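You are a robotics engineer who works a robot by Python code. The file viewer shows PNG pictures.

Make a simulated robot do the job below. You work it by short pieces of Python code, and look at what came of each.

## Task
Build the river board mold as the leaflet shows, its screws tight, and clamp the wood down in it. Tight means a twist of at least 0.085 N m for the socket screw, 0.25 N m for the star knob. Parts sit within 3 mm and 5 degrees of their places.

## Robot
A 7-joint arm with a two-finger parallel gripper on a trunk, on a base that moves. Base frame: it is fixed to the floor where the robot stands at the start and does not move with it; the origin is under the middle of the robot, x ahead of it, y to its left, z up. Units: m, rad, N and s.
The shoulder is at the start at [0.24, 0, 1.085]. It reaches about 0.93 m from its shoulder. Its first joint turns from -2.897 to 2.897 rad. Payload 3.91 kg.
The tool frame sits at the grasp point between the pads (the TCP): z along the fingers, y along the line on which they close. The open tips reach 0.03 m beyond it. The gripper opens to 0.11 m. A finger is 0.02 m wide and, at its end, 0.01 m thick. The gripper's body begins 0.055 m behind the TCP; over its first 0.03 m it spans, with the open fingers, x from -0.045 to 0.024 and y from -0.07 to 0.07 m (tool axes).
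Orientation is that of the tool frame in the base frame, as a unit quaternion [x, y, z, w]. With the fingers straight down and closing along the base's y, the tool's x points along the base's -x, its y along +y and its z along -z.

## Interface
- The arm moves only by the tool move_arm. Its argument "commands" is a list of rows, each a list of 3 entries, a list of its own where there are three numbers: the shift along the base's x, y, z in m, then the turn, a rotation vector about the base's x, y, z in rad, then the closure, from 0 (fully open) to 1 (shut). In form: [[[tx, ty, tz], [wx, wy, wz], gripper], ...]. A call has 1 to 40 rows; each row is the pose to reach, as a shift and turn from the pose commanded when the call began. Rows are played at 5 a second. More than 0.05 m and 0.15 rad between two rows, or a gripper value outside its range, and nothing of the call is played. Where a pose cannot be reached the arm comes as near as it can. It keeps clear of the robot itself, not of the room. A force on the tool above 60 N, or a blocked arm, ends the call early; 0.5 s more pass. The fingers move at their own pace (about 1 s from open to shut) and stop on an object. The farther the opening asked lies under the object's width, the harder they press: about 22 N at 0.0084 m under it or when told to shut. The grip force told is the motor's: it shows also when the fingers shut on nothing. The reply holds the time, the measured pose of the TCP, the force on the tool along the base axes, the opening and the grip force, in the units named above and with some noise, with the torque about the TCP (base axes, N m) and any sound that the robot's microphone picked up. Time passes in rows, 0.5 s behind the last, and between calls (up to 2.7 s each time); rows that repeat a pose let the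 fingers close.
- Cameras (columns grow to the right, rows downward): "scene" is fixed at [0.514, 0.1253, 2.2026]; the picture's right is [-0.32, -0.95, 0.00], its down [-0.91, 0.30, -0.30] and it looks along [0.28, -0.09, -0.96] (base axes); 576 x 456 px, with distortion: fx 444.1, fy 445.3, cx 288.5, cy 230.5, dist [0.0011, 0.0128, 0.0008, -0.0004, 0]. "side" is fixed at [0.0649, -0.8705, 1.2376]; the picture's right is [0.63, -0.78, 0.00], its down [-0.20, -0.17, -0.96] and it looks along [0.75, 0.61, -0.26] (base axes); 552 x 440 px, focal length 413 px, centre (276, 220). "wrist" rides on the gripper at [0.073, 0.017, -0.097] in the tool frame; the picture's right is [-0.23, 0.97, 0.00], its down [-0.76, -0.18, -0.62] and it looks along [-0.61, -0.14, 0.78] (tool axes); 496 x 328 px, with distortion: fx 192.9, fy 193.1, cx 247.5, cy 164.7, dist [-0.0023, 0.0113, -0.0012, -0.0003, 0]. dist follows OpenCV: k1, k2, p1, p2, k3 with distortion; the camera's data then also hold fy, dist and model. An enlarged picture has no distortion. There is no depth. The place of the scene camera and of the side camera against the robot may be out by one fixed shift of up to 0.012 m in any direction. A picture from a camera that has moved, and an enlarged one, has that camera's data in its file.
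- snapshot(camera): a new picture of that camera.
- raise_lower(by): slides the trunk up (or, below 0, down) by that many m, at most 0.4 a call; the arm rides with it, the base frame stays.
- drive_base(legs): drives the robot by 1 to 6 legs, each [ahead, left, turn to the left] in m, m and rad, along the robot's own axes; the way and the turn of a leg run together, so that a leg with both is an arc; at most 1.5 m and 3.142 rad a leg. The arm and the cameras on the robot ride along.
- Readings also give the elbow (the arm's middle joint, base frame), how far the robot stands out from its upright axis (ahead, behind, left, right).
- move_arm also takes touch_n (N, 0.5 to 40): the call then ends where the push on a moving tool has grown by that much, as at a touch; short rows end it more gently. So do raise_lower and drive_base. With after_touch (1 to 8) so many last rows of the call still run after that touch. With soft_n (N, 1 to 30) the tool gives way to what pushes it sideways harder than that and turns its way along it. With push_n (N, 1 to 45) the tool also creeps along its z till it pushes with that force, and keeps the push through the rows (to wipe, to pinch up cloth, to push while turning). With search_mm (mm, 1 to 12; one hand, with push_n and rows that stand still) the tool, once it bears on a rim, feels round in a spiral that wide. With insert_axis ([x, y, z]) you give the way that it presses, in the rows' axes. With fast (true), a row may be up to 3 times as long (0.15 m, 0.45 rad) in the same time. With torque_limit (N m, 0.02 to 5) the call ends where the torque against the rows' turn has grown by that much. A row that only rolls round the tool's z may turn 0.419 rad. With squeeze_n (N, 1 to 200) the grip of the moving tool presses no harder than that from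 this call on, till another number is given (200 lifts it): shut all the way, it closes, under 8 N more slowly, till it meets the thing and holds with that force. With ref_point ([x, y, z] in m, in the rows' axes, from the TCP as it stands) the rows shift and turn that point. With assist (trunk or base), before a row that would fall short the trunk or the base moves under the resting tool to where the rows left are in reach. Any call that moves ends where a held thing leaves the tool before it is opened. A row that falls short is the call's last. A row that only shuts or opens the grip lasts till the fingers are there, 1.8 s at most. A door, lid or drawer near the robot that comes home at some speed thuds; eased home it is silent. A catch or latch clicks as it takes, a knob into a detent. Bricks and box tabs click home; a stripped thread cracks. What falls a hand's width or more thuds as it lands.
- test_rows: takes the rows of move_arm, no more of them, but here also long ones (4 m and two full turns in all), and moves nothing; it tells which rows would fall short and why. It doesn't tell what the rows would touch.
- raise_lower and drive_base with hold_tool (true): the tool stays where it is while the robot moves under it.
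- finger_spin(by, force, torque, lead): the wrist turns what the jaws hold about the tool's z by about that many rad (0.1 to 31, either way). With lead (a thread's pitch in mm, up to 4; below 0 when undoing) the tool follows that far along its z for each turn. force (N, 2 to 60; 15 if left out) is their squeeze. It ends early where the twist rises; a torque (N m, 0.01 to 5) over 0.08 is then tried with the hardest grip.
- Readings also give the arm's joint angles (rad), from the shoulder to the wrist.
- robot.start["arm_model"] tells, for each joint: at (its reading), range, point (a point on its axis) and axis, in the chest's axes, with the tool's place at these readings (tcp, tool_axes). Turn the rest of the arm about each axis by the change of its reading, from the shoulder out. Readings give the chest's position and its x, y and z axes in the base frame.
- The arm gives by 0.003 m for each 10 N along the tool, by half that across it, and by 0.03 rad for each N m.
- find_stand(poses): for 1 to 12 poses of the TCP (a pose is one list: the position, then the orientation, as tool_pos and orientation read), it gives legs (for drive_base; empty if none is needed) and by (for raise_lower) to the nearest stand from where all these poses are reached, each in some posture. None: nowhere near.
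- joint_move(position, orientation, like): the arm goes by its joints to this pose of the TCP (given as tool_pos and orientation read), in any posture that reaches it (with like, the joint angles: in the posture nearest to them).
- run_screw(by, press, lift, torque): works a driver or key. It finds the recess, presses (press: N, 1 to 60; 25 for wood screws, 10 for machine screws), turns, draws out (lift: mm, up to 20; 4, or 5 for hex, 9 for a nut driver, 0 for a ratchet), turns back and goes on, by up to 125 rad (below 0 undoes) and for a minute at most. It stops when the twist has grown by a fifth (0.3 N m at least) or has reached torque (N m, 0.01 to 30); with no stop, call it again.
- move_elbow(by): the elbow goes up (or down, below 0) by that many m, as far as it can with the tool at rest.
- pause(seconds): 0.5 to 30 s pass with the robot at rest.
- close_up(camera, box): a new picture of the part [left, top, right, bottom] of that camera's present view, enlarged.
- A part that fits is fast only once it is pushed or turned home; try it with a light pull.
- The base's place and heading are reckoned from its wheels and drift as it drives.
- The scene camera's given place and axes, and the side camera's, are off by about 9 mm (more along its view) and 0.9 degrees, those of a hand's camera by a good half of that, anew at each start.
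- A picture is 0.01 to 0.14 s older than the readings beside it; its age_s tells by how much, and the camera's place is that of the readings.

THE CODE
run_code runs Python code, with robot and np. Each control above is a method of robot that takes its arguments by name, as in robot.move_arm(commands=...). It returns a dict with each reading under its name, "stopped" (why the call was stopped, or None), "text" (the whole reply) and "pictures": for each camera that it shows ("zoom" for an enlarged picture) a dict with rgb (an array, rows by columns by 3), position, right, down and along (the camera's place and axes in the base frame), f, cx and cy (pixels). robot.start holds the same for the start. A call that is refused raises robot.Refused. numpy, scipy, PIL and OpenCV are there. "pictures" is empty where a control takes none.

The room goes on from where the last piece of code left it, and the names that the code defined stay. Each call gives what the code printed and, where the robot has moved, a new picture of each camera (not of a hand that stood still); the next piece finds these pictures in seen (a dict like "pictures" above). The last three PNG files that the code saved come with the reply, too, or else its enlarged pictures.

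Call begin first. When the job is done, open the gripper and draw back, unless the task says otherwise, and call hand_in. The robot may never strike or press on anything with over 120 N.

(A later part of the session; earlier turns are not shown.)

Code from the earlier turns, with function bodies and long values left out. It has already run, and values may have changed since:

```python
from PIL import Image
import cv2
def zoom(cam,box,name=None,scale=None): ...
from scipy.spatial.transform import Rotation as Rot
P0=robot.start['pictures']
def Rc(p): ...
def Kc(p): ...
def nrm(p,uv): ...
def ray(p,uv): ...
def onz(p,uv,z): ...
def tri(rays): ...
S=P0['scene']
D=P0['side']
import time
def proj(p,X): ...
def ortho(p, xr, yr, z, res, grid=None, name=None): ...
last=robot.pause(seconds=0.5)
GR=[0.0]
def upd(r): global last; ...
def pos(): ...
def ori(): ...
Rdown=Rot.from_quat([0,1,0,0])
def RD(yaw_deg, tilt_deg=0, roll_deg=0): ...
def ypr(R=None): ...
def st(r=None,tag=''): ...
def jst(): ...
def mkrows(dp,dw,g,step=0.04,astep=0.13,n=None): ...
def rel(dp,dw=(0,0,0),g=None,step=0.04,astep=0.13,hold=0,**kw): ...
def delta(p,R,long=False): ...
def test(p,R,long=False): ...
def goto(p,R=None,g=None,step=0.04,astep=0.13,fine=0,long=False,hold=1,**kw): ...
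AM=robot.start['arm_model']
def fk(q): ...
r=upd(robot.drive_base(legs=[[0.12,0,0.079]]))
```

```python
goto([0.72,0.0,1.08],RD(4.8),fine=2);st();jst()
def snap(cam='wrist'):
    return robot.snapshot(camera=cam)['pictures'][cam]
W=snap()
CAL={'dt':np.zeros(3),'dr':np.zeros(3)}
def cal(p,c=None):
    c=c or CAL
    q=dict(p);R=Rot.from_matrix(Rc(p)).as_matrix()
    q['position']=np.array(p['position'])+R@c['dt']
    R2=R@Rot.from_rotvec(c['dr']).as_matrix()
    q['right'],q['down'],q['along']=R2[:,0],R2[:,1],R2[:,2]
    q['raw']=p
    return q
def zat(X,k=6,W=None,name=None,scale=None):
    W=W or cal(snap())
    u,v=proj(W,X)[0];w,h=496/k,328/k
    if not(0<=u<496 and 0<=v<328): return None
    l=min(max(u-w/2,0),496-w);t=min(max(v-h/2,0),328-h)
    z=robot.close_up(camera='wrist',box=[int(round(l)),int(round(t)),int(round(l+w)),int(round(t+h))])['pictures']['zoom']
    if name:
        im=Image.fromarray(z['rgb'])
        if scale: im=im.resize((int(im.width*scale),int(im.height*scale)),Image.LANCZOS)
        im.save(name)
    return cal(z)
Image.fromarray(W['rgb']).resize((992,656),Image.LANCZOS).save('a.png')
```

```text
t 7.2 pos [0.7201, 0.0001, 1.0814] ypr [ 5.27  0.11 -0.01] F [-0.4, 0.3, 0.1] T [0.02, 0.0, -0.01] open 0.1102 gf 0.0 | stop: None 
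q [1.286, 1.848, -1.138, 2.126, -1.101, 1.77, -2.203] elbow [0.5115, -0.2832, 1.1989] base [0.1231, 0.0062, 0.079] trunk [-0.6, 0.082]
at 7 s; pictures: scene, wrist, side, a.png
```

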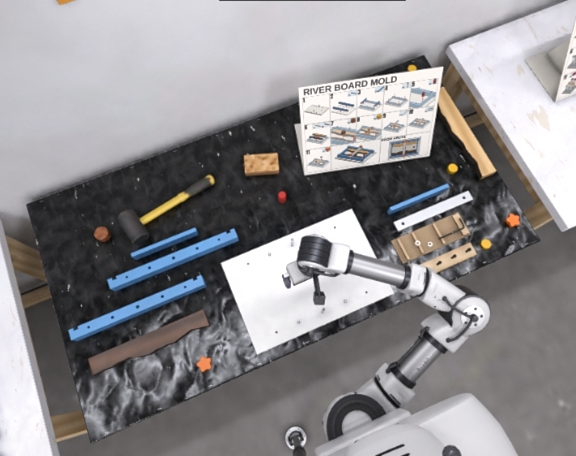

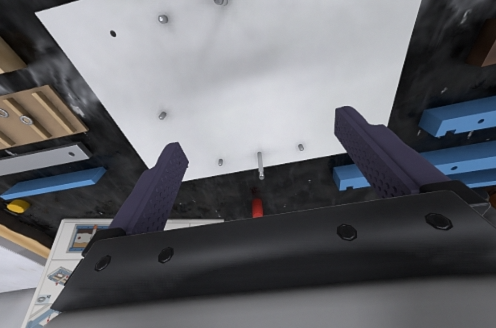

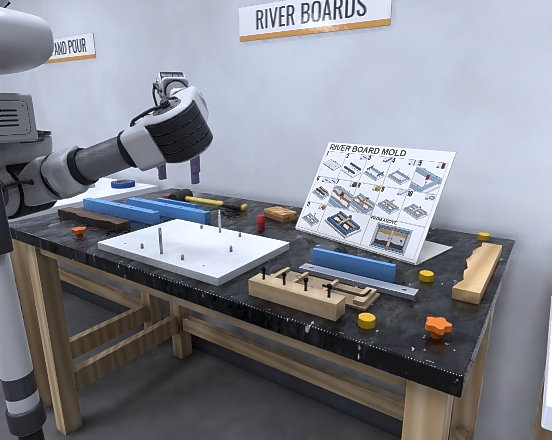

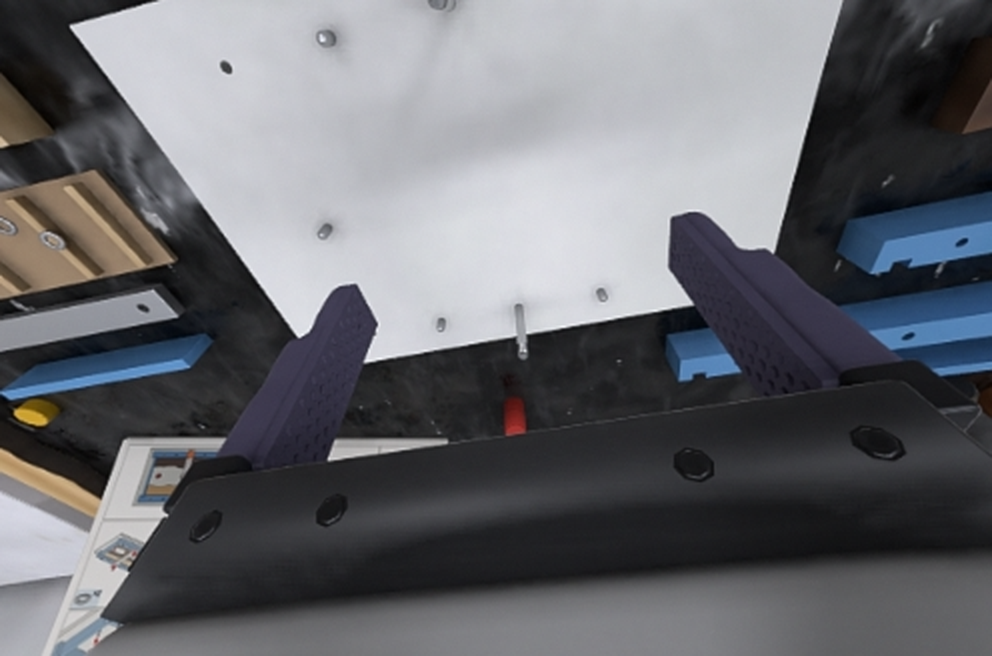

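```python
for i in range(2):
    upd(robot.pause(seconds=0.5));st()
for d in [(0,0,-0.0005),(0,0,-0.0005),(0,0,-0.0005),(0.0005,0,0),(0.0005,0,0),(-0.0005,0,0),(0,0.0005,0),(0,0.0005,0),(0,-0.0005,0)]:
    rel(d,hold=2);st(tag=str(d))
for a in [-0.005,-0.005,-0.005,0.005,0.005,0.005]:
    rel((0,0,0),(0,0,a),hold=2);st(tag=str(a))
```

```text
t 7.7 pos [0.7202, 0.0002, 1.0813] ypr [ 5.27 -0.    0.  ] F [0.02, 0.04, -0.1] T [0.02, 0.04, 0.01] open 0.1102 gf 0.0 | stop: None 
 t 8.2 pos [0.7202, 0.0003, 1.0812] ypr [ 5.27 -0.    0.  ] F [0.29, 0.02, -0.07] T [-0.02, -0.02, 0.01] open 0.1102 gf 0.1 | stop: None 
(0, 0, -0.0005) t 8.8 pos [0.7177, -0.0004, 1.0797] ypr [ 5.04 -0.    0.  ] F [-0.02, 0.16, -0.49] T [0.04, -0.01, -0.03] open 0.1102 gf 0.1 | stop: None 
(0, 0, -0.0005) t 9.5 pos [0.7174, 0.0006, 1.0771] ypr [ 5.27 -0.    0.  ] F [0.51, 0.2, 0.14] T [0.0, 0.02, -0.02] open 0.1102 gf 0.1 | stop: None 
(0, 0, -0.0005) t 10.2 pos [0.7203, 0.0005, 1.0781] ypr [ 5.27 -0.    0.  ] F [0.05, 0.56, -0.18] T [0.01, 0.01, -0.02] open 0.1102 gf 0.0 | stop: None 
(0.0005, 0, 0) t 10.9 pos [0.7203, 0.0005, 1.0782] ypr [ 5.27 -0.    0.  ] F [0.39, -0.16, -0.07] T [-0.01, 0.06, 0.02] open 0.1102 gf 0.0 | stop: None 
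(0.0005, 0, 0) t 11.6 pos [0.7208, 0.0, 1.0788] ypr [ 5.27 -0.    0.  ] F [0.16, -0.32, -0.03] T [0.04, 0.02, 0.0] open 0.1102 gf 0.0 | stop: None 
(-0.0005, 0, 0) t 12.3 pos [0.7208, -0.0001, 1.0788] ypr [ 5.27 -0.    0.  ] F [0.07, 0.01, -0.48] T [0.0, 0.02, 0.0] open 0.1102 gf 0.0 | stop: None 
(0, 0.0005, 0) t 13.0 pos [0.7195, 0.0007, 1.0787] ypr [ 4.93 -0.    0.  ] F [-0.08, -0.09, 0.01] T [0.01, 0.02, -0.01] open 0.1102 gf 0.1 | stop: None 
(0, 0.0005, 0) t 13.7 pos [0.7195, 0.0008, 1.0786] ypr [ 5.27 -0.    0.  ] F [0.24, -0.25, -0.22] T [0.01, 0.01, 0.01] open 0.1102 gf 0.1 | stop: None 
(0, -0.0005, 0) t 14.4 pos [0.7215, 0.0004, 1.0783] ypr [ 5.27 -0.    0.  ] F [-0.04, 0.01, 0.16] T [0.01, -0.03, -0.01] open 0.1102 gf 0.0 | stop: None 
-0.005 t 15.1 pos [0.7215, 0.0003, 1.0783] ypr [ 4.59 -0.    0.  ] F [0.16, -0.14, 0.01] T [-0.02, -0.02, -0.01] open 0.1102 gf 0.0 | stop: None 
-0.005 t 15.8 pos [0.7215, 0.0003, 1.0783] ypr [ 4.7 -0.   0. ] F [-0.46, -0.24, -0.11] T [-0.01, 0.0, -0.01] open 0.1102 gf 0.1 | stop: None 
-0.005 t 16.5 pos [0.7203, 0.0005, 1.0782] ypr [ 4.13 -0.    0.  ] F [-0.14, -0.08, -0.25] T [0.04, -0.03, 0.0] open 0.1102 gf 0.0 | stop: None 
0.005 t 17.2 pos [0.719, -0.0005, 1.0796] ypr [ 4.13 -0.    0.  ] F [0.01, -0.41, 0.03] T [-0.03, 0.0, -0.03] open 0.1102 gf 0.0 | stop: None 
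0.005 t 17.9 pos [0.719, -0.0005, 1.0796] ypr [ 4.81 -0.    0.  ] F [-0.4, -0.45, 0.01] T [0.01, 0.05, 0.01] open 0.1102 gf 0.0 | stop: None 
0.005 t 18.6 pos [0.719, -0.0005, 1.0796] ypr [5.16 0.01 0.11] F [0.41, -0.01, -0.2] T [0.01, 0.02, 0.02] open 0.1102 gf 0.0 | stop: None
at 19 s; pictures: scene, wrist, side
```

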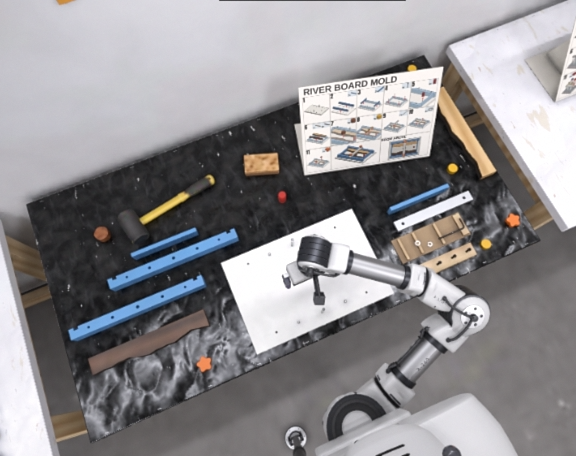

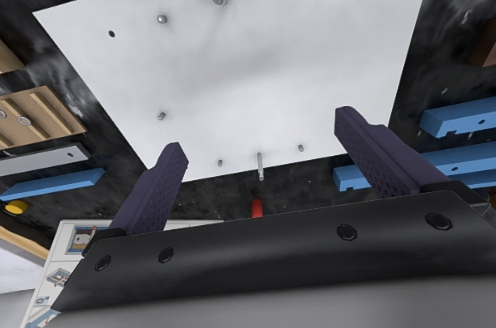

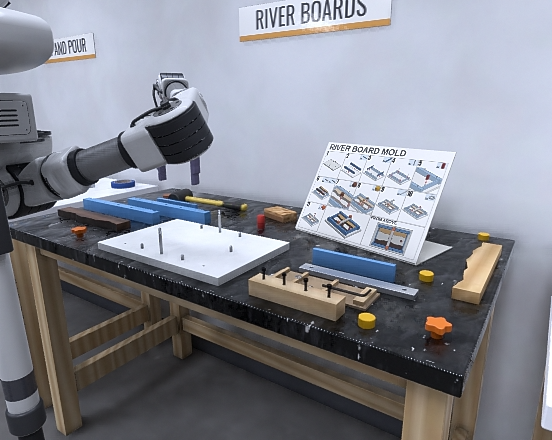

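```python
from scipy import ndimage as ndi
def blob(z,uv0,dark=True,rmax=120,amin=30,thr=None,ch=None):
    g=z['rgb'].astype(float).mean(2) if ch is None else ch(z['rgb'].astype(float))
    g=ndi.gaussian_filter(g,1.0)
    H,Wd=g.shape;yy,xx=np.mgrid[:H,:Wd]
    near=(xx-uv0[0])**2+(yy-uv0[1])**2<rmax**2
    if not near.any(): return None
    bg=np.median(g[near]);lo=np.percentile(g[near],0.3)
    if bg-lo<25: return None
    t=thr or (bg+lo)/2
    m=ndi.binary_fill_holes(g<t)
    lab,n=ndi.label(m);best=None
    for i in range(1,n+1):
        k=lab==i;a=k.sum()
        if a<amin: continue
        ys,xs=np.nonzero(k)
        if xs.min()==0 or ys.min()==0 or xs.max()==Wd-1 or ys.max()==H-1: continue
        c=np.array([xs.mean(),ys.mean()]);d=np.linalg.norm(c-uv0)
        ev=np.linalg.eigvalsh(np.cov(np.c_[xs,ys].T));fill=a/(4*np.pi*np.sqrt(ev[0]*ev[1]))
        if d<rmax and fill>0.97 and (best is None or d<best[0]): best=(d,c,a,4*np.sqrt(ev))
    return best
W=cal(snap())
h0=onz(W,(112,34),0.88);print(h0)
for d in [None,(0,0,-0.0005),(0.0005,0,0),(0,0.0005,0),(0,-0.0005,0),(0,0,0),(0,0,0),(0,0,0),(-0.0005,0,0),(0,0,0.0005)]:
    if d is not None: rel(d,hold=2)
    upd(robot.pause(seconds=0.5))
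    z=zat(h0,6,name='a.png');b=blob(z,proj(z,h0)[0])
    print(d,pos(),ypr().round(2),onz(z,b[1],0.88),b[1].round(1),last['joint angles'],last['robot x, y, heading'],last['chest position'])
print({k:v for k,v in z['raw'].items() if k!='rgb'})
```

```text
[ 0.6459 -0.1633  0.88  ]
None [ 0.719  -0.0005  1.0796] [5.16 0.01 0.11] [ 0.6458 -0.1635  0.88  ] [245.5 161.1] [1.286, 1.843, -1.141, 2.129, -1.105, 1.768, -2.201] [0.1231, 0.0062, 0.079] [0.261, 0.0155, 1.0866]
(0, 0, -0.0005) [0.7199 0.0003 1.0769] [5.16 0.01 0.11] [ 0.6448 -0.1638  0.88  ] [240.2 155.8] [1.286, 1.841, -1.143, 2.131, -1.107, 1.768, -2.199] [0.1231, 0.0062, 0.079] [0.261, 0.0155, 1.0866]
(0.0005, 0, 0) [0.7198 0.0001 1.0771] [5.16 0.01 0.11] [ 0.6442 -0.1628  0.88  ] [244.9 153.4] [1.286, 1.841, -1.145, 2.129, -1.108, 1.768, -2.203] [0.1231, 0.0062, 0.079] [0.261, 0.0155, 1.0866]
(0, 0.0005, 0) [0.7207 0.0004 1.0778] [5.16 0.01 0.11] [ 0.6451 -0.1623  0.88  ] [248.2 157.7] [1.283, 1.843, -1.145, 2.128, -1.108, 1.768, -2.201] [0.1231, 0.0062, 0.079] [0.261, 0.0155, 1.0866]
(0, -0.0005, 0) [0.7207 0.0004 1.0778] [5.16 0.01 0.11] [ 0.6451 -0.1622  0.88  ] [248.1 157.7] [1.283, 1.843, -1.145, 2.128, -1.108, 1.768, -2.201] [0.1231, 0.0062, 0.079] [0.261, 0.0155, 1.0866]
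(0, 0, 0) [0.7207 0.0004 1.0778] [5.16 0.01 0.11] [ 0.6451 -0.1622  0.88  ] [248.1 157.7] [1.283, 1.843, -1.145, 2.128, -1.108, 1.768, -2.201] [0.1231, 0.0062, 0.079] [0.261, 0.0155, 1.0866]
(0, 0, 0) [0.7207 0.0004 1.0778] [5.16 0.01 0.11] [ 0.6451 -0.1622  0.88  ] [248.2 157.7] [1.283, 1.843, -1.145, 2.128, -1.108, 1.768, -2.201] [0.1231, 0.0062, 0.079] [0.261, 0.0155, 1.0866]
(0, 0, 0) [0.7207 0.0004 1.0778] [5.16 0.01 0.11] [ 0.6451 -0.1622  0.88  ] [248.2 157.7] [1.283, 1.843, -1.145, 2.128, -1.108, 1.768, -2.201] [0.1231, 0.0062, 0.079] [0.261, 0.0155, 1.0866]
(-0.0005, 0, 0) [0.7202 0.0001 1.0775] [5.16 0.01 0.11] [ 0.6444 -0.1629  0.88  ] [244.9 153.4] [1.286, 1.841, -1.145, 2.129, -1.108, 1.768, -2.203] [0.1231, 0.0062, 0.079] [0.261, 0.0155, 1.0866]
(0, 0, 0.0005) [0.7202 0.0001 1.0776] [5.16 0.01 0.11] [ 0.6443 -0.1629  0.88  ] [244.9 153.4] [1.286, 1.841, -1.145, 2.129, -1.108, 1.768, -2.203] [0.1231, 0.0062, 0.079] [0.261, 0.0155, 1.0866]
{'position': array([0.6447, 0.0098, 1.1753]), 'right': array([0.1388, 0.9904, 0.0019]), 'down': array([ 0.7744, -0.1098,  0.6231]), 'along': array([ 0.6173, -0.0851, -0.7821]), 'f': 1140.9, 'cx': 1042.8, 'cy': 921.9, 'age_s': 0.021}
at 30 s; pictures: scene, wrist, side, a.png
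```

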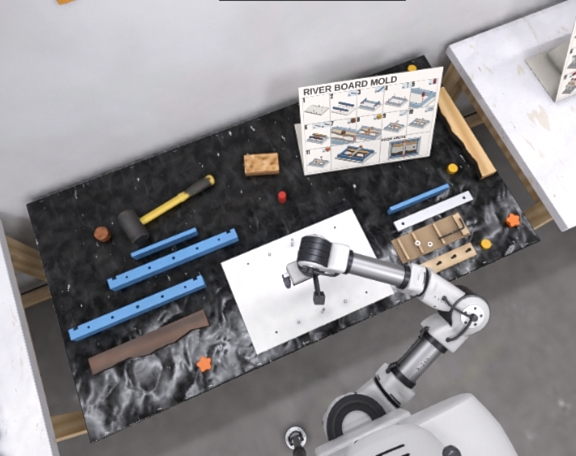

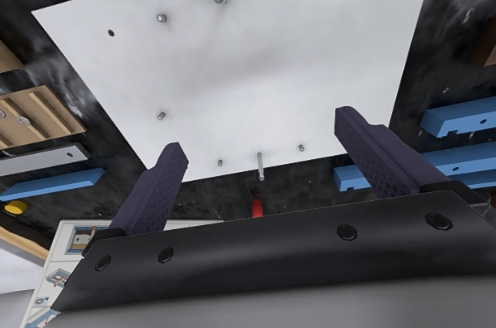

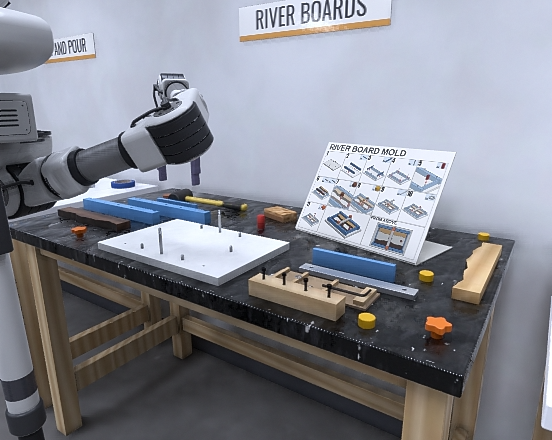

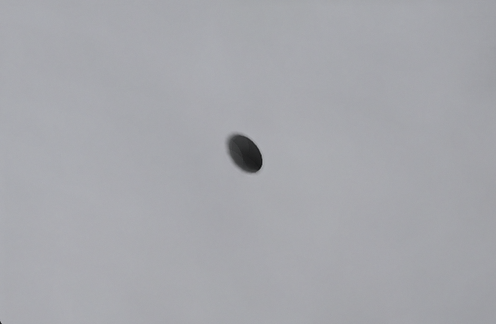

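```python
H0=np.array([[0.645,-0.163,0.88],[0.864,-0.143,0.88],[0.84,0.147,0.88],[0.62,0.127,0.88]])
# mask of the gripper in the wrist picture (open)
def free_px(uv):
    u,v=uv
    if not(8<u<488 and 8<v<320): return False
    polys=[np.array([[40,330],[45,300],[85,228],[105,222],[140,165],[175,135],[195,160],[175,218],[370,188],[328,138],[330,100],[355,100],[392,120],[455,176],[500,200],[500,330]])]
    return all(cv2.pointPolygonTest(p.astype(np.float32),(float(u),float(v)),True)<-4 for p in polys)
views=[]
def gather(pts):
    upd(robot.pause(seconds=0.5))
    W=cal(snap());obs={}
    for i,X in enumerate(pts):
        if not free_px(proj(W,X)[0]): continue
        z=zat(X,6,W)
        b=blob(z,proj(z,X)[0],rmax=70)
        if b is not None: obs[i]=(nrm(z,b[1])[0],b[3]/z['f'])
    v=dict(p=np.array(W['raw']['position']),R=Rot.from_matrix(Rc(W['raw'])).as_matrix(),tp=pos(),tR=ori(),obs=obs,q=last['joint angles'])
    views.append(v);return v
t0=time.time()
for p,y,t,ro in [((0.68,0,1.13),5,0,0),((0.66,-0.02,1.13),35,-10,0),((0.70,0.03,1.10),-25,-15,0),((0.66,0.0,1.08),0,-20,10),((0.68,0.05,1.12),-55,-10,-10),((0.72,0.08,1.14),-85,-15,0)]:
    R=RD(y,t,ro);tr=test(p,R)['text']
    if 'every row' not in tr: print('skip',p,y,tr);continue
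    goto(p,R);v=gather(H0);print(p,y,list(v['obs']),last['elbow'],last['joint angles'],round(time.time()-t0))
```

```text
(0.68, 0, 1.13) 5 [0] [0.486, -0.285, 1.2156] [1.344, 1.89, -0.981, 2.145, -0.962, 1.845, -2.164] 2
(0.66, -0.02, 1.13) 35 [0] [0.5027, -0.2841, 1.2117] [1.306, 1.874, -0.99, 2.129, -0.901, 2.016, -2.632] 5
(0.7, 0.03, 1.1) -25 [3] [0.5203, -0.2629, 1.2327] [1.248, 1.96, -1.21, 2.014, -0.796, 1.744, -1.709] 9
(0.66, 0.0, 1.08) 0 [0, 3] [0.4944, -0.297, 1.1838] [1.351, 1.81, -1.175, 2.108, -0.759, 1.82, -2.093] 13
(0.68, 0.05, 1.12) -55 [0, 2, 3] [0.526, -0.249, 1.2532] [1.206, 2.016, -1.161, 2.035, -0.752, 1.784, -1.114] 17
(0.72, 0.08, 1.14) -85 [2, 3] [0.5344, -0.2601, 1.2245] [1.194, 1.918, -1.059, 2.025, -0.876, 1.616, -0.557] 20
at 43 s; pictures: scene, wrist, side, 118_zoom.png, 123_zoom.png, 124_zoom.png
```

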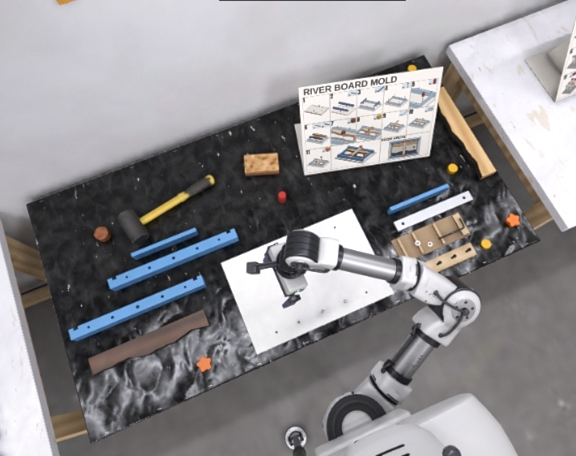

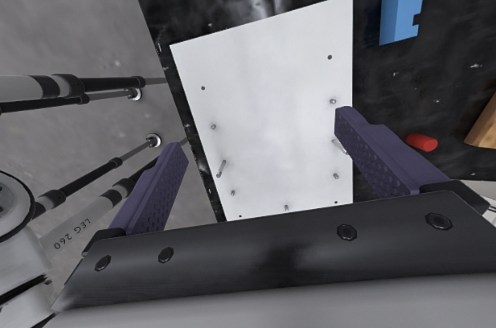

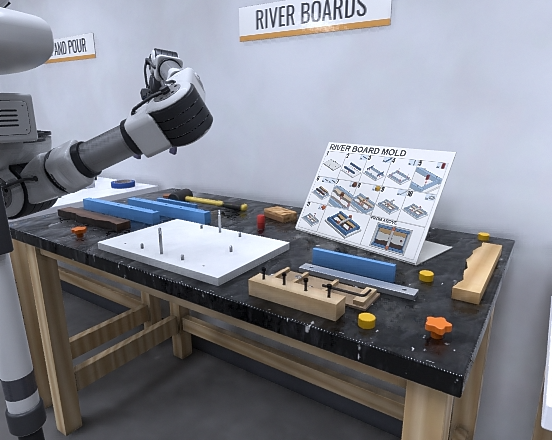

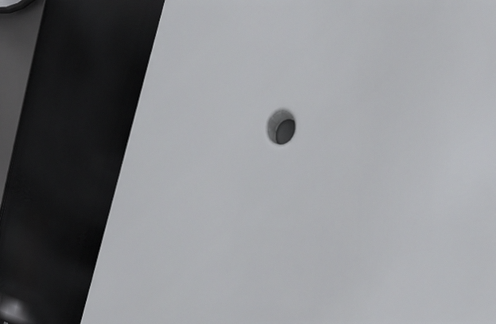

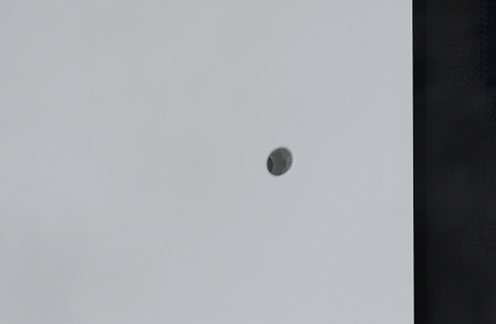

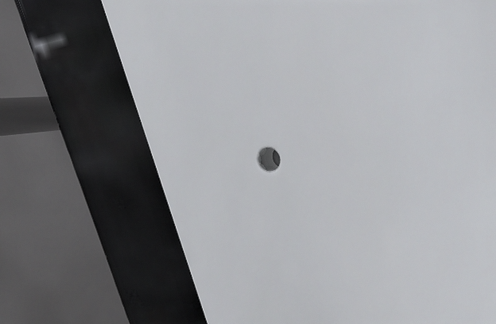

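```python
def blob(z,uv0,rmax=70,amin=25,rel_t=0.84,ks=61,ch=None):
    g=z['rgb'].astype(np.float32).mean(2) if ch is None else ch(z['rgb'].astype(np.float32))
    g=ndi.gaussian_filter(g,0.7)
    bg=cv2.morphologyEx(ndi.gaussian_filter(g,2.0),cv2.MORPH_CLOSE,cv2.getStructuringElement(cv2.MORPH_ELLIPSE,(ks,ks)))
    H,Wd=g.shape
    m=ndi.binary_fill_holes((g<rel_t*bg)&(bg>60))
    lab,n=ndi.label(m);best=None
    for i,sl in enumerate(ndi.find_objects(lab),1):
        ys,xs=np.nonzero(lab[sl]==i);ys=ys+sl[0].start;xs=xs+sl[1].start;a=len(xs)
        if a<amin: continue
        if xs.min()==0 or ys.min()==0 or xs.max()==Wd-1 or ys.max()==H-1: continue
        c=np.array([xs.mean(),ys.mean()]);d=np.linalg.norm(c-uv0)
        ev=np.linalg.eigvalsh(np.cov(np.c_[xs,ys].T))
        if ev[0]<=0: continue
        fill=a/(4*np.pi*np.sqrt(ev[0]*ev[1]))
        if d<rmax and fill>0.975 and ev[0]/ev[1]>0.1 and (best is None or d<best[0]): best=(d,c,a,4*np.sqrt(ev))
    return best
views=[]
def gather(pts):
    upd(robot.pause(seconds=0.5))
    W=cal(snap());obs={};zs={}
    for i,X in enumerate(pts):
        if not free_px(proj(W,X)[0]): continue
        z=zat(X,6,W);zs[i]=z
        b=blob(z,proj(z,X)[0],rmax=70)
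        if b is not None: obs[i]=(nrm(z,b[1])[0],b[3]/z['f'],b[1])
    v=dict(p=np.array(W['raw']['position']),R=Rot.from_matrix(Rc(W['raw'])).as_matrix(),tp=pos(),tR=ori(),obs=obs,q=last['joint angles'],zs=zs)
    views.append(v);return v
CT=np.array([0.073,0.017,-0.097]);
W=snap();CR=ori().inv().as_matrix()@Rc(W);print(CR,ori().inv().apply(W['position']-pos()))
def fakecam(p,R):
    M=R.as_matrix()@CR;q={k:v for k,v in P0['wrist'].items() if k!='rgb'}
    q.update(position=np.array(p)+R.apply(CT),right=M[:,0],down=M[:,1],along=M[:,2]);return q
rng=np.random.default_rng(1)
cands=[]
for y in [-85,-110,-135,-160,-185,-205,-175,-145,-120,-95,-70,-45,-20,0,20,35,10,-10]:
    best=None
    for k in range(300):
        p=np.array([rng.uniform(0.66,0.84),rng.uniform(-0.12,0.12),rng.uniform(1.06,1.16)]);R=RD(y,rng.uniform(-25,8),rng.uniform(-12,12))
        c=fakecam(p,R);n=sum(free_px(uv) for uv in proj(c,H0))
        sc=n+rng.uniform(0,0.9)
        if best is None or sc>best[0]: best=(sc,p,R)
    cands.append(best)
for sc,p,R in cands:
    tr=test(p,R)['text']
    if 'every row' not in tr: print('skip',p,ypr(R),tr[:150]);continue
    goto(p,R);v=gather(H0);print(p,ypr(R).round(),list(v['zs']),list(v['obs']),last['elbow'],last['joint angles'])
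    if last['elbow'][2]<1.05: break
```

```text
[[-0.2261 -0.7626 -0.6061]
 [ 0.9741 -0.1767 -0.141 ]
 [ 0.0006 -0.6222  0.7828]] [ 0.073   0.0168 -0.0974]
[0.7216 0.1057 1.1166] [-85.   5.  10.] [0, 1, 2, 3] [0, 1, 2, 3] [0.5673, -0.2149, 1.2514] [1.04, 2.009, -1.094, 2.131, -1.147, 1.71, -0.372]
[ 0.8251 -0.0286  1.1436] [-110.  -16.    2.] [0, 1, 2, 3] [0, 1, 2, 3] [0.5353, -0.2728, 1.1889] [1.21, 1.829, -1.112, 1.728, -1.108, 1.709, -0.459]
[0.8382 0.0181 1.1013] [-135.   -2.    9.] [0, 1, 2, 3] [0, 1, 2, 3] [0.5723, -0.2296, 1.2378] [1.063, 1.986, -1.309, 1.81, -1.26, 1.691, 0.117]
[0.7857 0.0973 1.1531] [-160.    0.   10.] [0, 1, 2, 3] [0, 1, 2, 3] [0.5961, -0.1736, 1.2724] [0.888, 2.082, -1.223, 1.792, -1.112, 1.876, 0.749]
[ 0.8342 -0.0296  1.1011] [175.   4.   6.] [1, 2, 3] [1, 2, 3] [0.5763, -0.2271, 1.232] [1.047, 1.967, -1.36, 1.651, -1.173, 1.868, 0.836]
[ 0.6716 -0.0955  1.1201] [155. -22.   3.] [0, 1, 2, 3] [0, 1, 2, 3] [0.3637, -0.3098, 1.2172] [1.716, 1.888, -0.913, 2.347, -1.264, 1.705, 1.278]
[ 0.7208 -0.0435  1.155 ] [-175.  -24.   -5.] [0, 1, 2, 3] [0, 1, 2, 3] [0.4329, -0.3152, 1.1815] [1.518, 1.77, -0.864, 2.201, -1.204, 1.637, 0.799]
[ 0.7971 -0.0811  1.0914] [-145.  -14.   -4.] [0, 1, 2, 3] [0, 1, 2, 3] [0.4922, -0.3097, 1.1428] [1.368, 1.693, -1.103, 1.895, -1.232, 1.709, 0.096]
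[ 0.8154 -0.0966  1.1397] [-120.  -25.   -2.] [0, 1, 2, 3] [0, 1, 2, 3] [0.5002, -0.3037, 1.1407] [1.34, 1.676, -1.025, 1.719, -1.133, 1.717, -0.435]
[0.8169 0.1128 1.1386] [-95.  -3.  -9.] [0, 1, 2, 3] [0, 1, 2, 3] [0.6337, -0.1683, 1.2245] [0.799, 1.946, -1.258, 1.587, -1.009, 1.876, -0.45]
[0.7065 0.0019 1.159 ] [-70. -10.   9.] [0, 1, 2, 3] [0, 1, 2, 3] [0.4887, -0.2948, 1.198] [1.349, 1.831, -0.916, 2.051, -0.955, 1.763, -0.899]
[0.7269 0.1014 1.1282] [-45.  -1.  11.] [0, 1, 2, 3] [0, 1, 2, 3] [0.571, -0.2397, 1.2055] [1.068, 1.868, -1.025, 2.084, -1.098, 1.689, -1.11]
[0.6696 0.1094 1.1495] [-20.  -6.  -6.] [0, 1, 2, 3] [0, 1, 2, 3] [0.6027, -0.2014, 1.2257] [0.929, 1.915, -1.002, 2.032, -0.855, 1.96, -1.372]
[0.6896 0.0139 1.0938] [-0. -6.  4.] [0, 1, 2, 3] [0, 1, 2, 3] [0.5115, -0.2851, 1.1956] [1.29, 1.834, -1.084, 2.124, -0.949, 1.805, -2.061]
[0.7971 0.0556 1.1271] [ 20. -23.  12.] [0, 1, 2, 3] [0, 1, 2, 3] [0.6184, -0.1847, 1.2262] [0.867, 1.951, -1.382, 1.517, -0.794, 2.011, -2.517]
[0.7168 0.0323 1.1523] [ 35. -15. -11.] [1, 2, 3] [1, 2, 3] [0.5552, -0.2104, 1.2831] [1.066, 2.105, -1.176, 1.939, -0.97, 2.018, -2.688]
[ 0.6996 -0.015   1.1126] [ 10. -16.   1.] [0, 1, 2, 3] [0, 1, 2, 3] [0.506, -0.2624, 1.2521] [1.292, 2.021, -1.222, 1.969, -0.819, 1.878, -2.402]
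[0.7464 0.0059 1.1533] [-10. -18.  10.] [0, 1, 2, 3] [0, 1, 2, 3] [0.5256, -0.2506, 1.25] [1.22, 2.016, -1.236, 1.749, -0.702, 1.824, -2.112]
at 78 s; pictures: scene, wrist, side, 266_zoom.png, 267_zoom.png, 268_zoom.png
```

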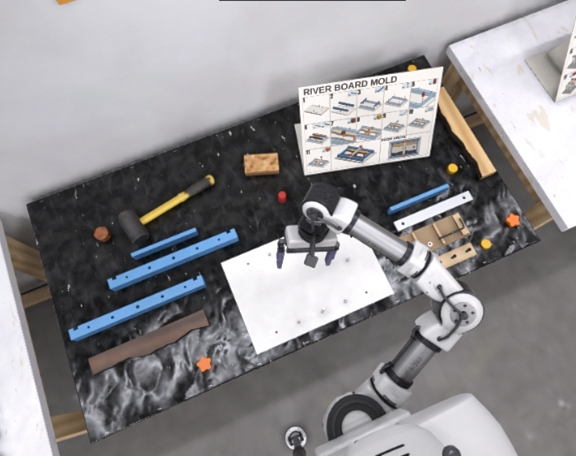

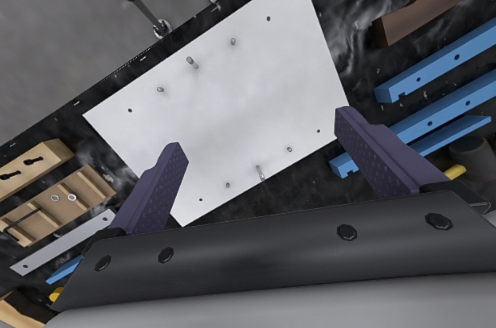

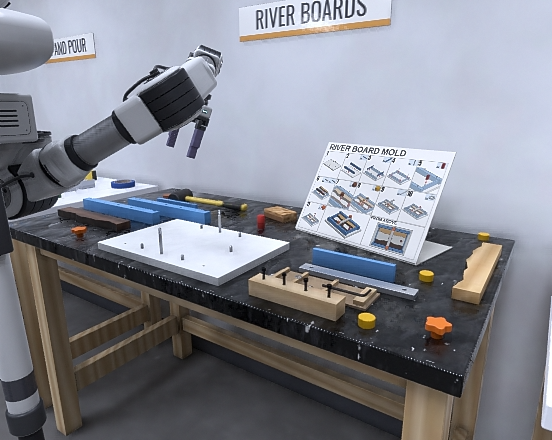

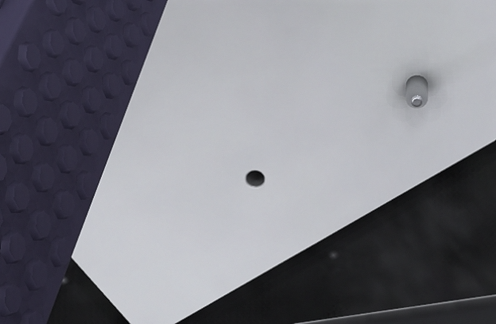

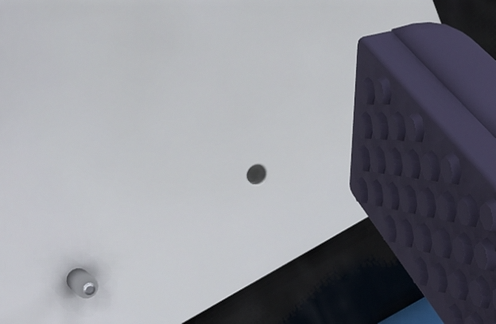

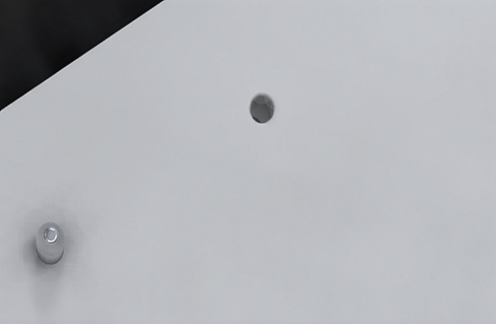

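```python
from scipy.optimize import least_squares
def ba(views,sp=0.0007,sr=0.002,so=0.0005,fs=False):
    n=len(views)
    def res(x,det=False):
        dt,dr=x[:3],x[3:6];Hh=x[6:18].reshape(4,3);k=x[18];e=x[19:].reshape(n,6);out=[];ob=[]
        for v,ei in zip(views,e):
            Rn=Rot.from_rotvec(ei[3:]).as_matrix()@v['R']
            p=v['p']+ei[:3]+Rn@dt;R=Rn@Rot.from_rotvec(dr).as_matrix()
            for i,o in v['obs'].items():
                c=R.T@(Hh[i]-p);ob+=list((c[:2]/c[2]*(1+k)-o[0][:2]))
            out+=list(ei[:3]/sp)+list(ei[3:]/sr)
        if det: return np.array(ob),e
        return np.r_[np.array(ob)/so,out,k/(0.02 if fs else 1e-6)]
    x0=np.r_[np.zeros(6),H0.ravel(),0,np.zeros(6*n)]
    s=least_squares(res,x0,x_scale=1e-3,loss='soft_l1',f_scale=2.0)
    cov=np.linalg.inv(s.jac.T@s.jac);sd=np.sqrt(np.diag(cov))
    ob,e=res(s.x,True)
    print('dt',s.x[:3]*1e3,'+-',sd[:3]*1e3,'dr',s.x[3:6],'+-',sd[3:6],'k',s.x[18],sd[18])
    print(s.x[6:18].reshape(4,3),sd[6:9]*1e3)
    print('obs rms',ob.std(),'pose rms',e.std(0)*1e3)
    return s.x,e
x,e=ba(views,fs=True)
x,e=ba(views)
Hh=x[6:18].reshape(4,3)
print([np.linalg.norm(Hh[i]-Hh[j]) for i,j in [(0,1),(1,2),(2,3),(3,0),(0,2),(1,3)]])
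print((e*1e3).round(1))
```

```text
dt [-6.4334 -1.2321  4.5858] +- [0.3903 0.6913 1.8438] dr [-0.0048  0.0062  0.0014] +- [0.0008 0.0013 0.0022] k 0.0008945075086963325 0.0013726739639029655
[[ 0.649  -0.1644  0.8812]
 [ 0.8684 -0.1456  0.8811]
 [ 0.8434  0.1436  0.8811]
 [ 0.6241  0.1248  0.8811]] [0.6299 0.6936 1.1428]
obs rms 9.145356471801843e-05 pose rms [0.3089 0.357  0.4056 0.8278 0.6941 0.6876]
dt [-6.4308 -1.1342  4.7769] +- [0.3898 0.6751 1.8207] dr [-0.0046  0.0062  0.0014] +- [0.0007 0.0013 0.0022] k 4.753126509227818e-10 9.999997783470836e-07
[[ 0.649  -0.1645  0.8811]
 [ 0.8684 -0.1457  0.8811]
 [ 0.8435  0.1437  0.8811]
 [ 0.6241  0.1248  0.8811]] [0.6264 0.6824 1.1417]
obs rms 9.217500938314411e-05 pose rms [0.3093 0.3599 0.407  0.8363 0.6914 0.7165]
[np.float64(0.2202302215173878), np.float64(0.2904105791858284), np.float64(0.22014333105984438), np.float64(0.29034339192030406), np.float64(0.3643965218206021), np.float64(0.36444092687625435)]
[[-0.5  0.4 -0.1 -0.8  1.  -1.2]
 [-0.1 -0.1 -0.1 -0.6 -0.4  1. ]
 [ 0.1 -0.1  0.5  0.8  1.5 -0. ]
 [-0.3  0.5 -0.4  1.1  0.2 -1.1]
 [ 0.4 -0.5  0.6 -1.  -0.8  0.9]
 [-0.1  0.1 -1.  -0.9  0.6 -0.7]
 [-0.1 -0.2  0.  -0.6  0.   1.2]
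 [ 0.  -0.2  0.4  0.9  0.3  0.3]
 [ 0.4  0.4  0.2  0.7 -1.1 -0.2]
 [-0.3 -0.3  0.1 -1.3  0.9 -0. ]
 [ 0.2 -0.   0.4 -0.8 -0.5 -0.8]
 [-0.4  0.5 -0.2  0.9  0.9 -0. ]
 [ 0.3 -1.  -0.4 -0.2 -0.5 -1.2]
 [ 0.7  0.2 -0.4  0.3 -0.7  0.6]
 [ 0.2 -0.  -0.1  0.1  0.1  0.5]
 [-0.3 -0.3  0.3 -0.6  0.4 -0.1]
 [ 0.   0.3 -0.4  0.5  0.1 -0.5]
 [-0.3  0.3  0.4  1.6  0.6  0.3]]
at 78 s; pictures: none, as the robot has not moved
```

```python
HP=np.array([[-0.11,-0.145,0],[0.11,-0.145,0],[0.11,0.145,0],[-0.11,0.145,0]])
def ba2(views,sp=0.0005,sr=0.001,so=0.0002):
    n=len(views)
    def res(x,det=False):
        dt,dr=x[:3],x[3:6];Hh=Rot.from_rotvec(x[9:12]).apply(HP)+x[6:9];e=x[12:].reshape(n,6);out=[];ob=[]
        for v,ei in zip(views,e):
            Rn=Rot.from_rotvec(ei[3:]).as_matrix()@v['R']
            p=v['p']+ei[:3]+Rn@dt;R=Rn@Rot.from_rotvec(dr).as_matrix()
            for i,o in v['obs'].items():
                c=R.T@(Hh[i]-p);ob+=list((c[:2]/c[2]-o[0][:2]))
            out+=list(ei[:3]/sp)+list(ei[3:]/sr)
        if det: return np.array(ob),e
        return np.r_[np.array(ob)/so,out]
    x0=np.r_[np.zeros(6),0.746,-0.01,0.881,0,0,0.085,np.zeros(6*n)]
    s=least_squares(res,x0,x_scale=1e-3)
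    sd=np.sqrt(np.diag(np.linalg.inv(s.jac.T@s.jac)));ob,e=res(s.x,True)
    print(s.x[:12]*1e3,'\n',sd[:12]*1e3,'\nobs',ob.std(),e.std(0)*1e3);return s.x,e
x,e=ba2(views)
CAL['dt']=x[:3];CAL['dr']=x[3:6]
PL={'o':x[6:9].copy(),'yaw':x[11]}
def p2w(P): return Rot.from_euler('z',PL['yaw']).apply(np.array(P,float))+PL['o']
def w2p(X): return Rot.from_euler('z',-PL['yaw']).apply(np.array(X,float)-PL['o'])
def pyaw(): return np.degrees(PL['yaw'])
# nominal camera in tool frame, averaged
CT=np.mean([v['tR'].inv().apply(v['p']-v['tp']) for v in views],0)
CR=Rot.from_matrix([v['tR'].inv().as_matrix()@v['R'] for v in views]).mean().as_matrix()
CTt=CT+CR@CAL['dt'];CRt=CR@Rot.from_rotvec(CAL['dr']).as_matrix()
print(CT,CTt,CRt,PL,pyaw())
def fakecam(p,R):
    M=R.as_matrix()@CRt;q={k:v for k,v in P0['wrist'].items() if k!='rgb'}
    q.update(position=np.array(p)+R.apply(CTt),right=M[:,0],down=M[:,1],along=M[:,2]);return q
def intool(z):
    q=dict(z);q.update(position=CTt,right=CRt[:,0],down=CRt[:,1],along=CRt[:,2]);return q
def save(z,name,scale=2,marks=None,grid=0):
    im=np.ascontiguousarray(cv2.resize(z['rgb'],None,fx=scale,fy=scale,interpolation=cv2.INTER_CUBIC))
    if marks is not None:
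        for poly in marks:
            uv=(proj(z,np.array(poly,float))+0.5)*scale-0.5
            if len(uv)==1: cv2.drawMarker(im,tuple(int(round(a)) for a in uv[0]),(255,0,0),cv2.MARKER_CROSS,12,1)
            else: cv2.polylines(im,[np.round(uv*16).astype(np.int32)],False,(0,255,0),1,cv2.LINE_AA,4)
    if name: Image.fromarray(im).save(name)
    return im
def circ(c,r,n=40,R=None):
    a=np.linspace(0,2*np.pi,n);P=np.c_[r*np.cos(a),r*np.sin(a),0*a]
    if R is not None: P=R.apply(P)
    return P+np.array(c)
def tile(ims,name,cols=2):
    h=max(i.shape[0] for i in ims);w=max(i.shape[1] for i in ims);rows=(len(ims)+cols-1)//cols
    T=np.zeros((rows*h,cols*w,3),np.uint8)
    for k,i in enumerate(ims): T[(k//cols)*h:(k//cols)*h+i.shape[0],(k%cols)*w:(k%cols)*w+i.shape[1]]=i
    Image.fromarray(T).save(name)
W=cal(snap())
ims=[]
for P,h in [((-0.11,0,0),0.075),((0.11,0,0),0.075),((-0.11,0.075,0),0.015),((-0.11,-0.075,0),0.015),((0.11,0.075,0),0.015),((0.11,-0.075,0),0.015)]:
    X=p2w(P);z=zat(X+[0,0,h/2],6,W);ims.append(save(z,None,1,[circ(X,0.004),[X+[0,0,h]]]))
tile(ims,'a.png',2)
```

```text
[ -6.5908  -1.3314   5.2776  -4.6782   6.6394   0.8257 746.2497 -10.39   880.9717  -0.469   -0.149   86.5256] 
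 [0.187  0.3323 0.5862 0.3133 0.6111 1.0678 0.1539 0.1544 0.6612 0.3115 0.3278 1.1721] 
obs 0.00010529801203135566 [0.3705 0.4519 0.4239 0.743  0.6181 0.7096]
[ 0.073   0.0172 -0.0982] [ 0.0724  0.0102 -0.0933] [[-0.2239 -0.7587 -0.6117]
 [ 0.9746 -0.1776 -0.1364]
 [-0.0051 -0.6267  0.7792]] {'o': array([ 0.7462, -0.0104,  0.881 ]), 'yaw': np.float64(0.08652561480412554)} 4.957552548051069
at 78 s; pictures: a.png
```

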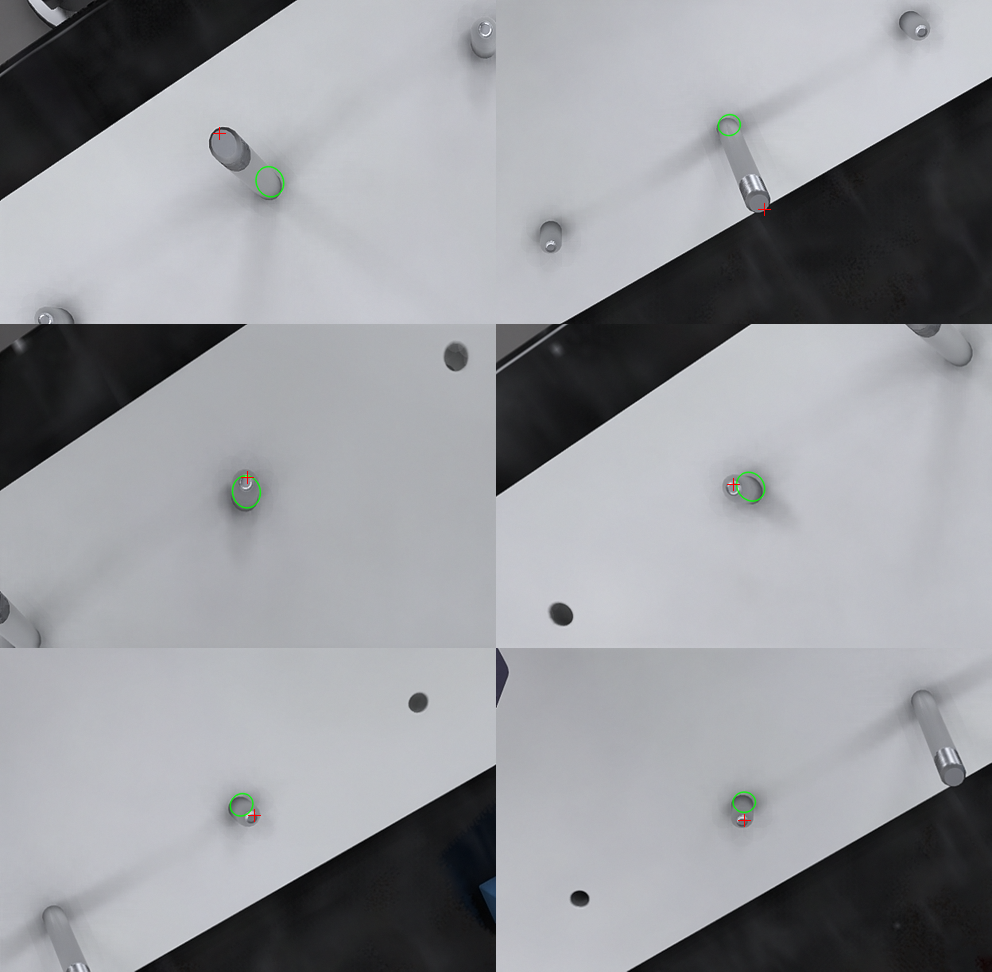

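```python
LC=[]
for n,a,b in [('TL',(298.5,87.5),(327,142)),('TR',(443,68),(456,153)),('BL',(304.5,175.5),(296,229)),('BR',(429,157),(421,258))]:
    X,e_=tri([ray(S,a),ray(D,b)]);LC.append(X);print(n,X,e_)
LC=np.array(LC)
ex=(LC[1]-LC[0]+LC[3]-LC[2]);ex/=np.linalg.norm(ex);ey=(LC[2]-LC[0]+LC[3]-LC[1]);ey/=np.linalg.norm(ey)
nl=np.cross(ey,ex);print(ex,ey,nl,np.linalg.norm(LC[1]-LC[0]),np.linalg.norm(LC[2]-LC[0]))
for p,R in [((0.86,-0.27,1.10),RD(-10,20)),((0.88,-0.27,1.08),RD(-10,35))]:
    print(test(p,R)['text'],proj(fakecam(p,R),LC).round())
```

```text
TL [ 1.2206 -0.1423  1.1273] [0.0025030624324771725, 0.0025030624324772228]
TR [ 1.1542 -0.5609  1.1236] [0.005374107899807413, 0.005374107899807356]
BL [ 1.0758 -0.1221  0.8609] [0.008077914291831636, 0.008077914291831604]
BR [ 1.0054 -0.5398  0.8776] [0.016600748382619143, 0.0166007483826191]
[-0.1615 -0.9868  0.0153] [-0.496   0.0698 -0.8655] [-0.853   0.1473  0.5007] 0.42383752815740316 0.30389180757314405
every row is in reach [[388. 248.]
 [179. 269.]
 [352.  90.]
 [154. 141.]]
every row is in reach [[375. 212.]
 [176. 237.]
 [359.  43.]
 [129. 109.]]
at 78 s; pictures: scene, wrist, side
```

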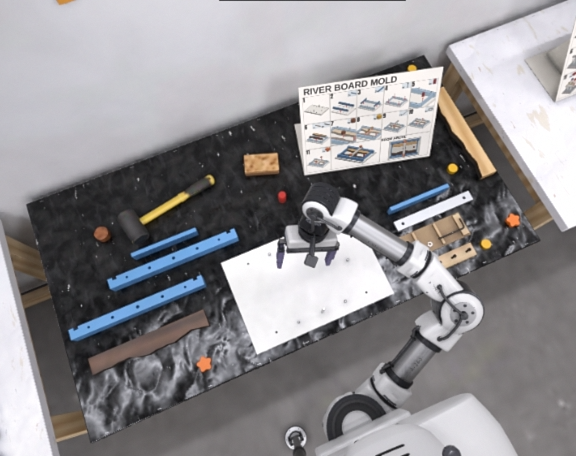

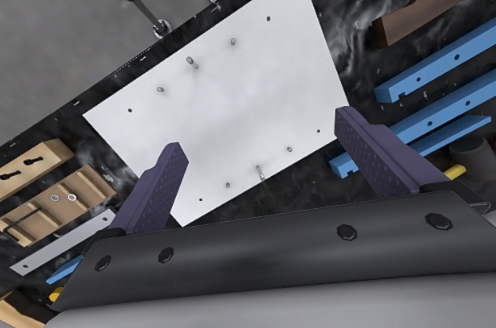

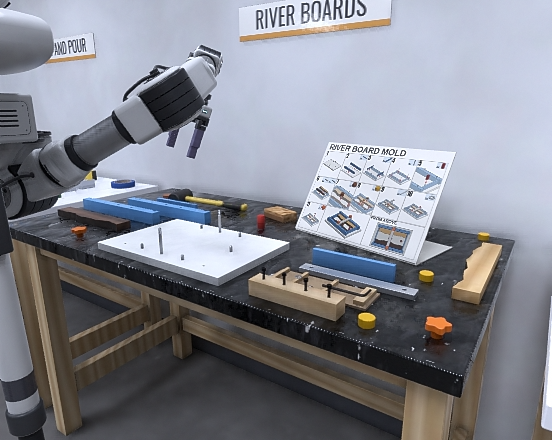

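```python
p,R=(0.96,-0.30,1.09),RD(-10,32)
print(test(p,R)['text'])
goto(p,R);upd(robot.pause(seconds=0.5));st();jst()
W=cal(snap());save(W,'a.png',2,[LC[[0,1,3,2,0]]])
```

```text
every row is in reach
 t 81.4 pos [0.9605, -0.2988, 1.0912] ypr [-10.06  31.91   0.13] F [-0.03, -0.12, -0.02] T [0.01, 0.02, 0.01] open 0.1102 gf 0.1 | stop: None 
q [1.326, 1.794, -1.365, 1.344, -1.567, 1.286, -2.82] elbow [0.5071, -0.2947, 1.1697] base [0.1231, 0.0062, 0.079] trunk [-0.6, 0.082]
at 81 s; pictures: scene, wrist, side, a.png
```

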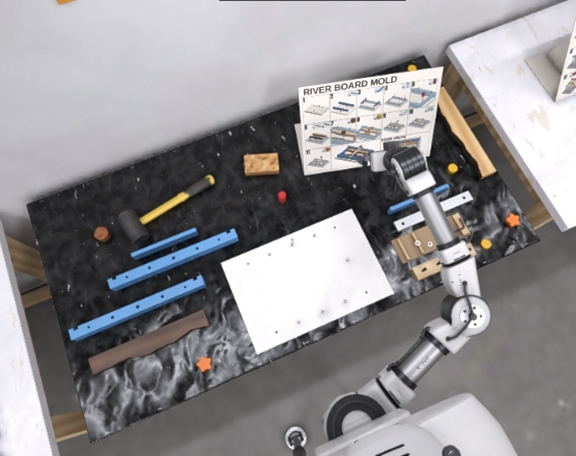

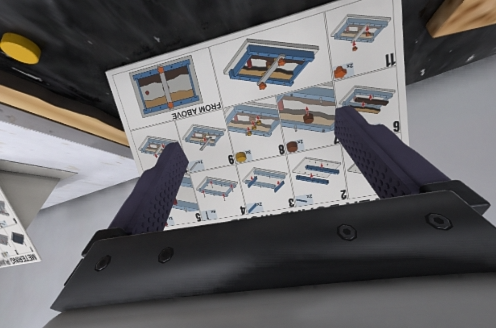

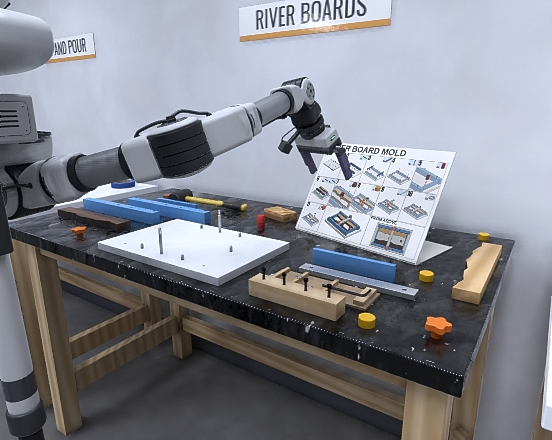

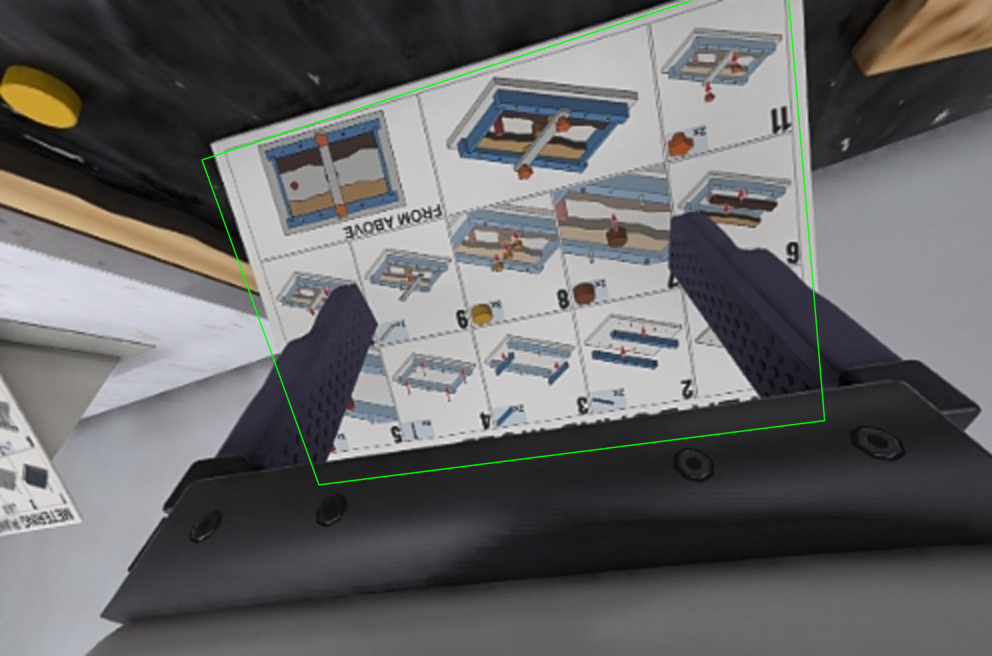

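```python
def mosaic(box,k=6,cam='wrist',W=None):
    W=W or snap(cam);W=W.get('raw',W)
    Hh_,Ww=W['rgb'].shape[:2]
    l,t,r,b=[int(round(a)) for a in box];l=max(l,0);t=max(t,0);r=min(r,Ww);b=min(b,Hh_)
    w,h=int(np.ceil(Ww/k)),int(np.ceil(Hh_/k))
    nx=max(1,int(np.ceil((r-l-4)/(w-6))));ny=max(1,int(np.ceil((b-t-4)/(h-6))))
    f=W['f']*k;cx=(W['cx']-l+0.5)*k-0.5;cy=(W['cy']-t+0.5)*k-0.5
    OW,OH=int((r-l)*k),int((b-t)*k)
    acc=np.zeros((OH,OW,3),np.float32);wt=np.zeros((OH,OW),np.float32)
    for x0 in (np.linspace(l,r-w,nx) if nx>1 else [(l+r-w)/2]):
        for y0 in (np.linspace(t,b-h,ny) if ny>1 else [(t+b-h)/2]):
            x0_=int(round(min(max(x0,0),Ww-w)));y0_=int(round(min(max(y0,0),Hh_-h)))
            z=robot.close_up(camera=cam,box=[x0_,y0_,x0_+w,y0_+h])['pictures']['zoom']
            s=f/z['f'];M=np.array([[s,0,cx-s*z['cx']],[0,s,cy-s*z['cy']]])
            zh,zw=z['rgb'].shape[:2]
            m=np.minimum.outer(np.minimum(np.arange(zh),np.arange(zh)[::-1]),np.minimum(np.arange(zw),np.arange(zw)[::-1])).astype(np.float32).clip(0,20)**2
            a=cv2.warpAffine(z['rgb'].astype(np.float32),M,(OW,OH),flags=cv2.INTER_CUBIC,borderMode=cv2.BORDER_REPLICATE);mm=cv2.warpAffine(m,M,(OW,OH))
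            acc+=a*mm[...,None];wt+=mm
    out=dict(position=W['position'],right=W['right'],down=W['down'],along=W['along'],f=f,cx=cx,cy=cy,rgb=(acc/np.maximum(wt,1e-6)[...,None]).clip(0,255).astype(np.uint8))
    return cal(out) if cam=='wrist' else out
t0=time.time()
LM=mosaic([100,0,410,230]);print(time.time()-t0,LM['rgb'].shape)
def planeview(p,o,e1,e2,w,h,res):
    a=np.arange(0,w,res);b=np.arange(0,h,res);A,B=np.meshgrid(a,b)
    uv=proj(p,o+A.reshape(-1,1)*e1+B.reshape(-1,1)*e2).astype(np.float32).reshape(A.shape+(2,))
    return cv2.remap(np.ascontiguousarray(p['rgb']),uv[...,0],uv[...,1],cv2.INTER_CUBIC)
ey2=ey-ex*(ex@ey);ey2/=np.linalg.norm(ey2)
im=planeview(LM,LC[0]-0.02*ex,ex,ey2,0.46,0.32,0.0003);Image.fromarray(im).save('a.png')
```

```text
17.69399094581604 (1380, 1860, 3)
at 81 s; pictures: a.png
```

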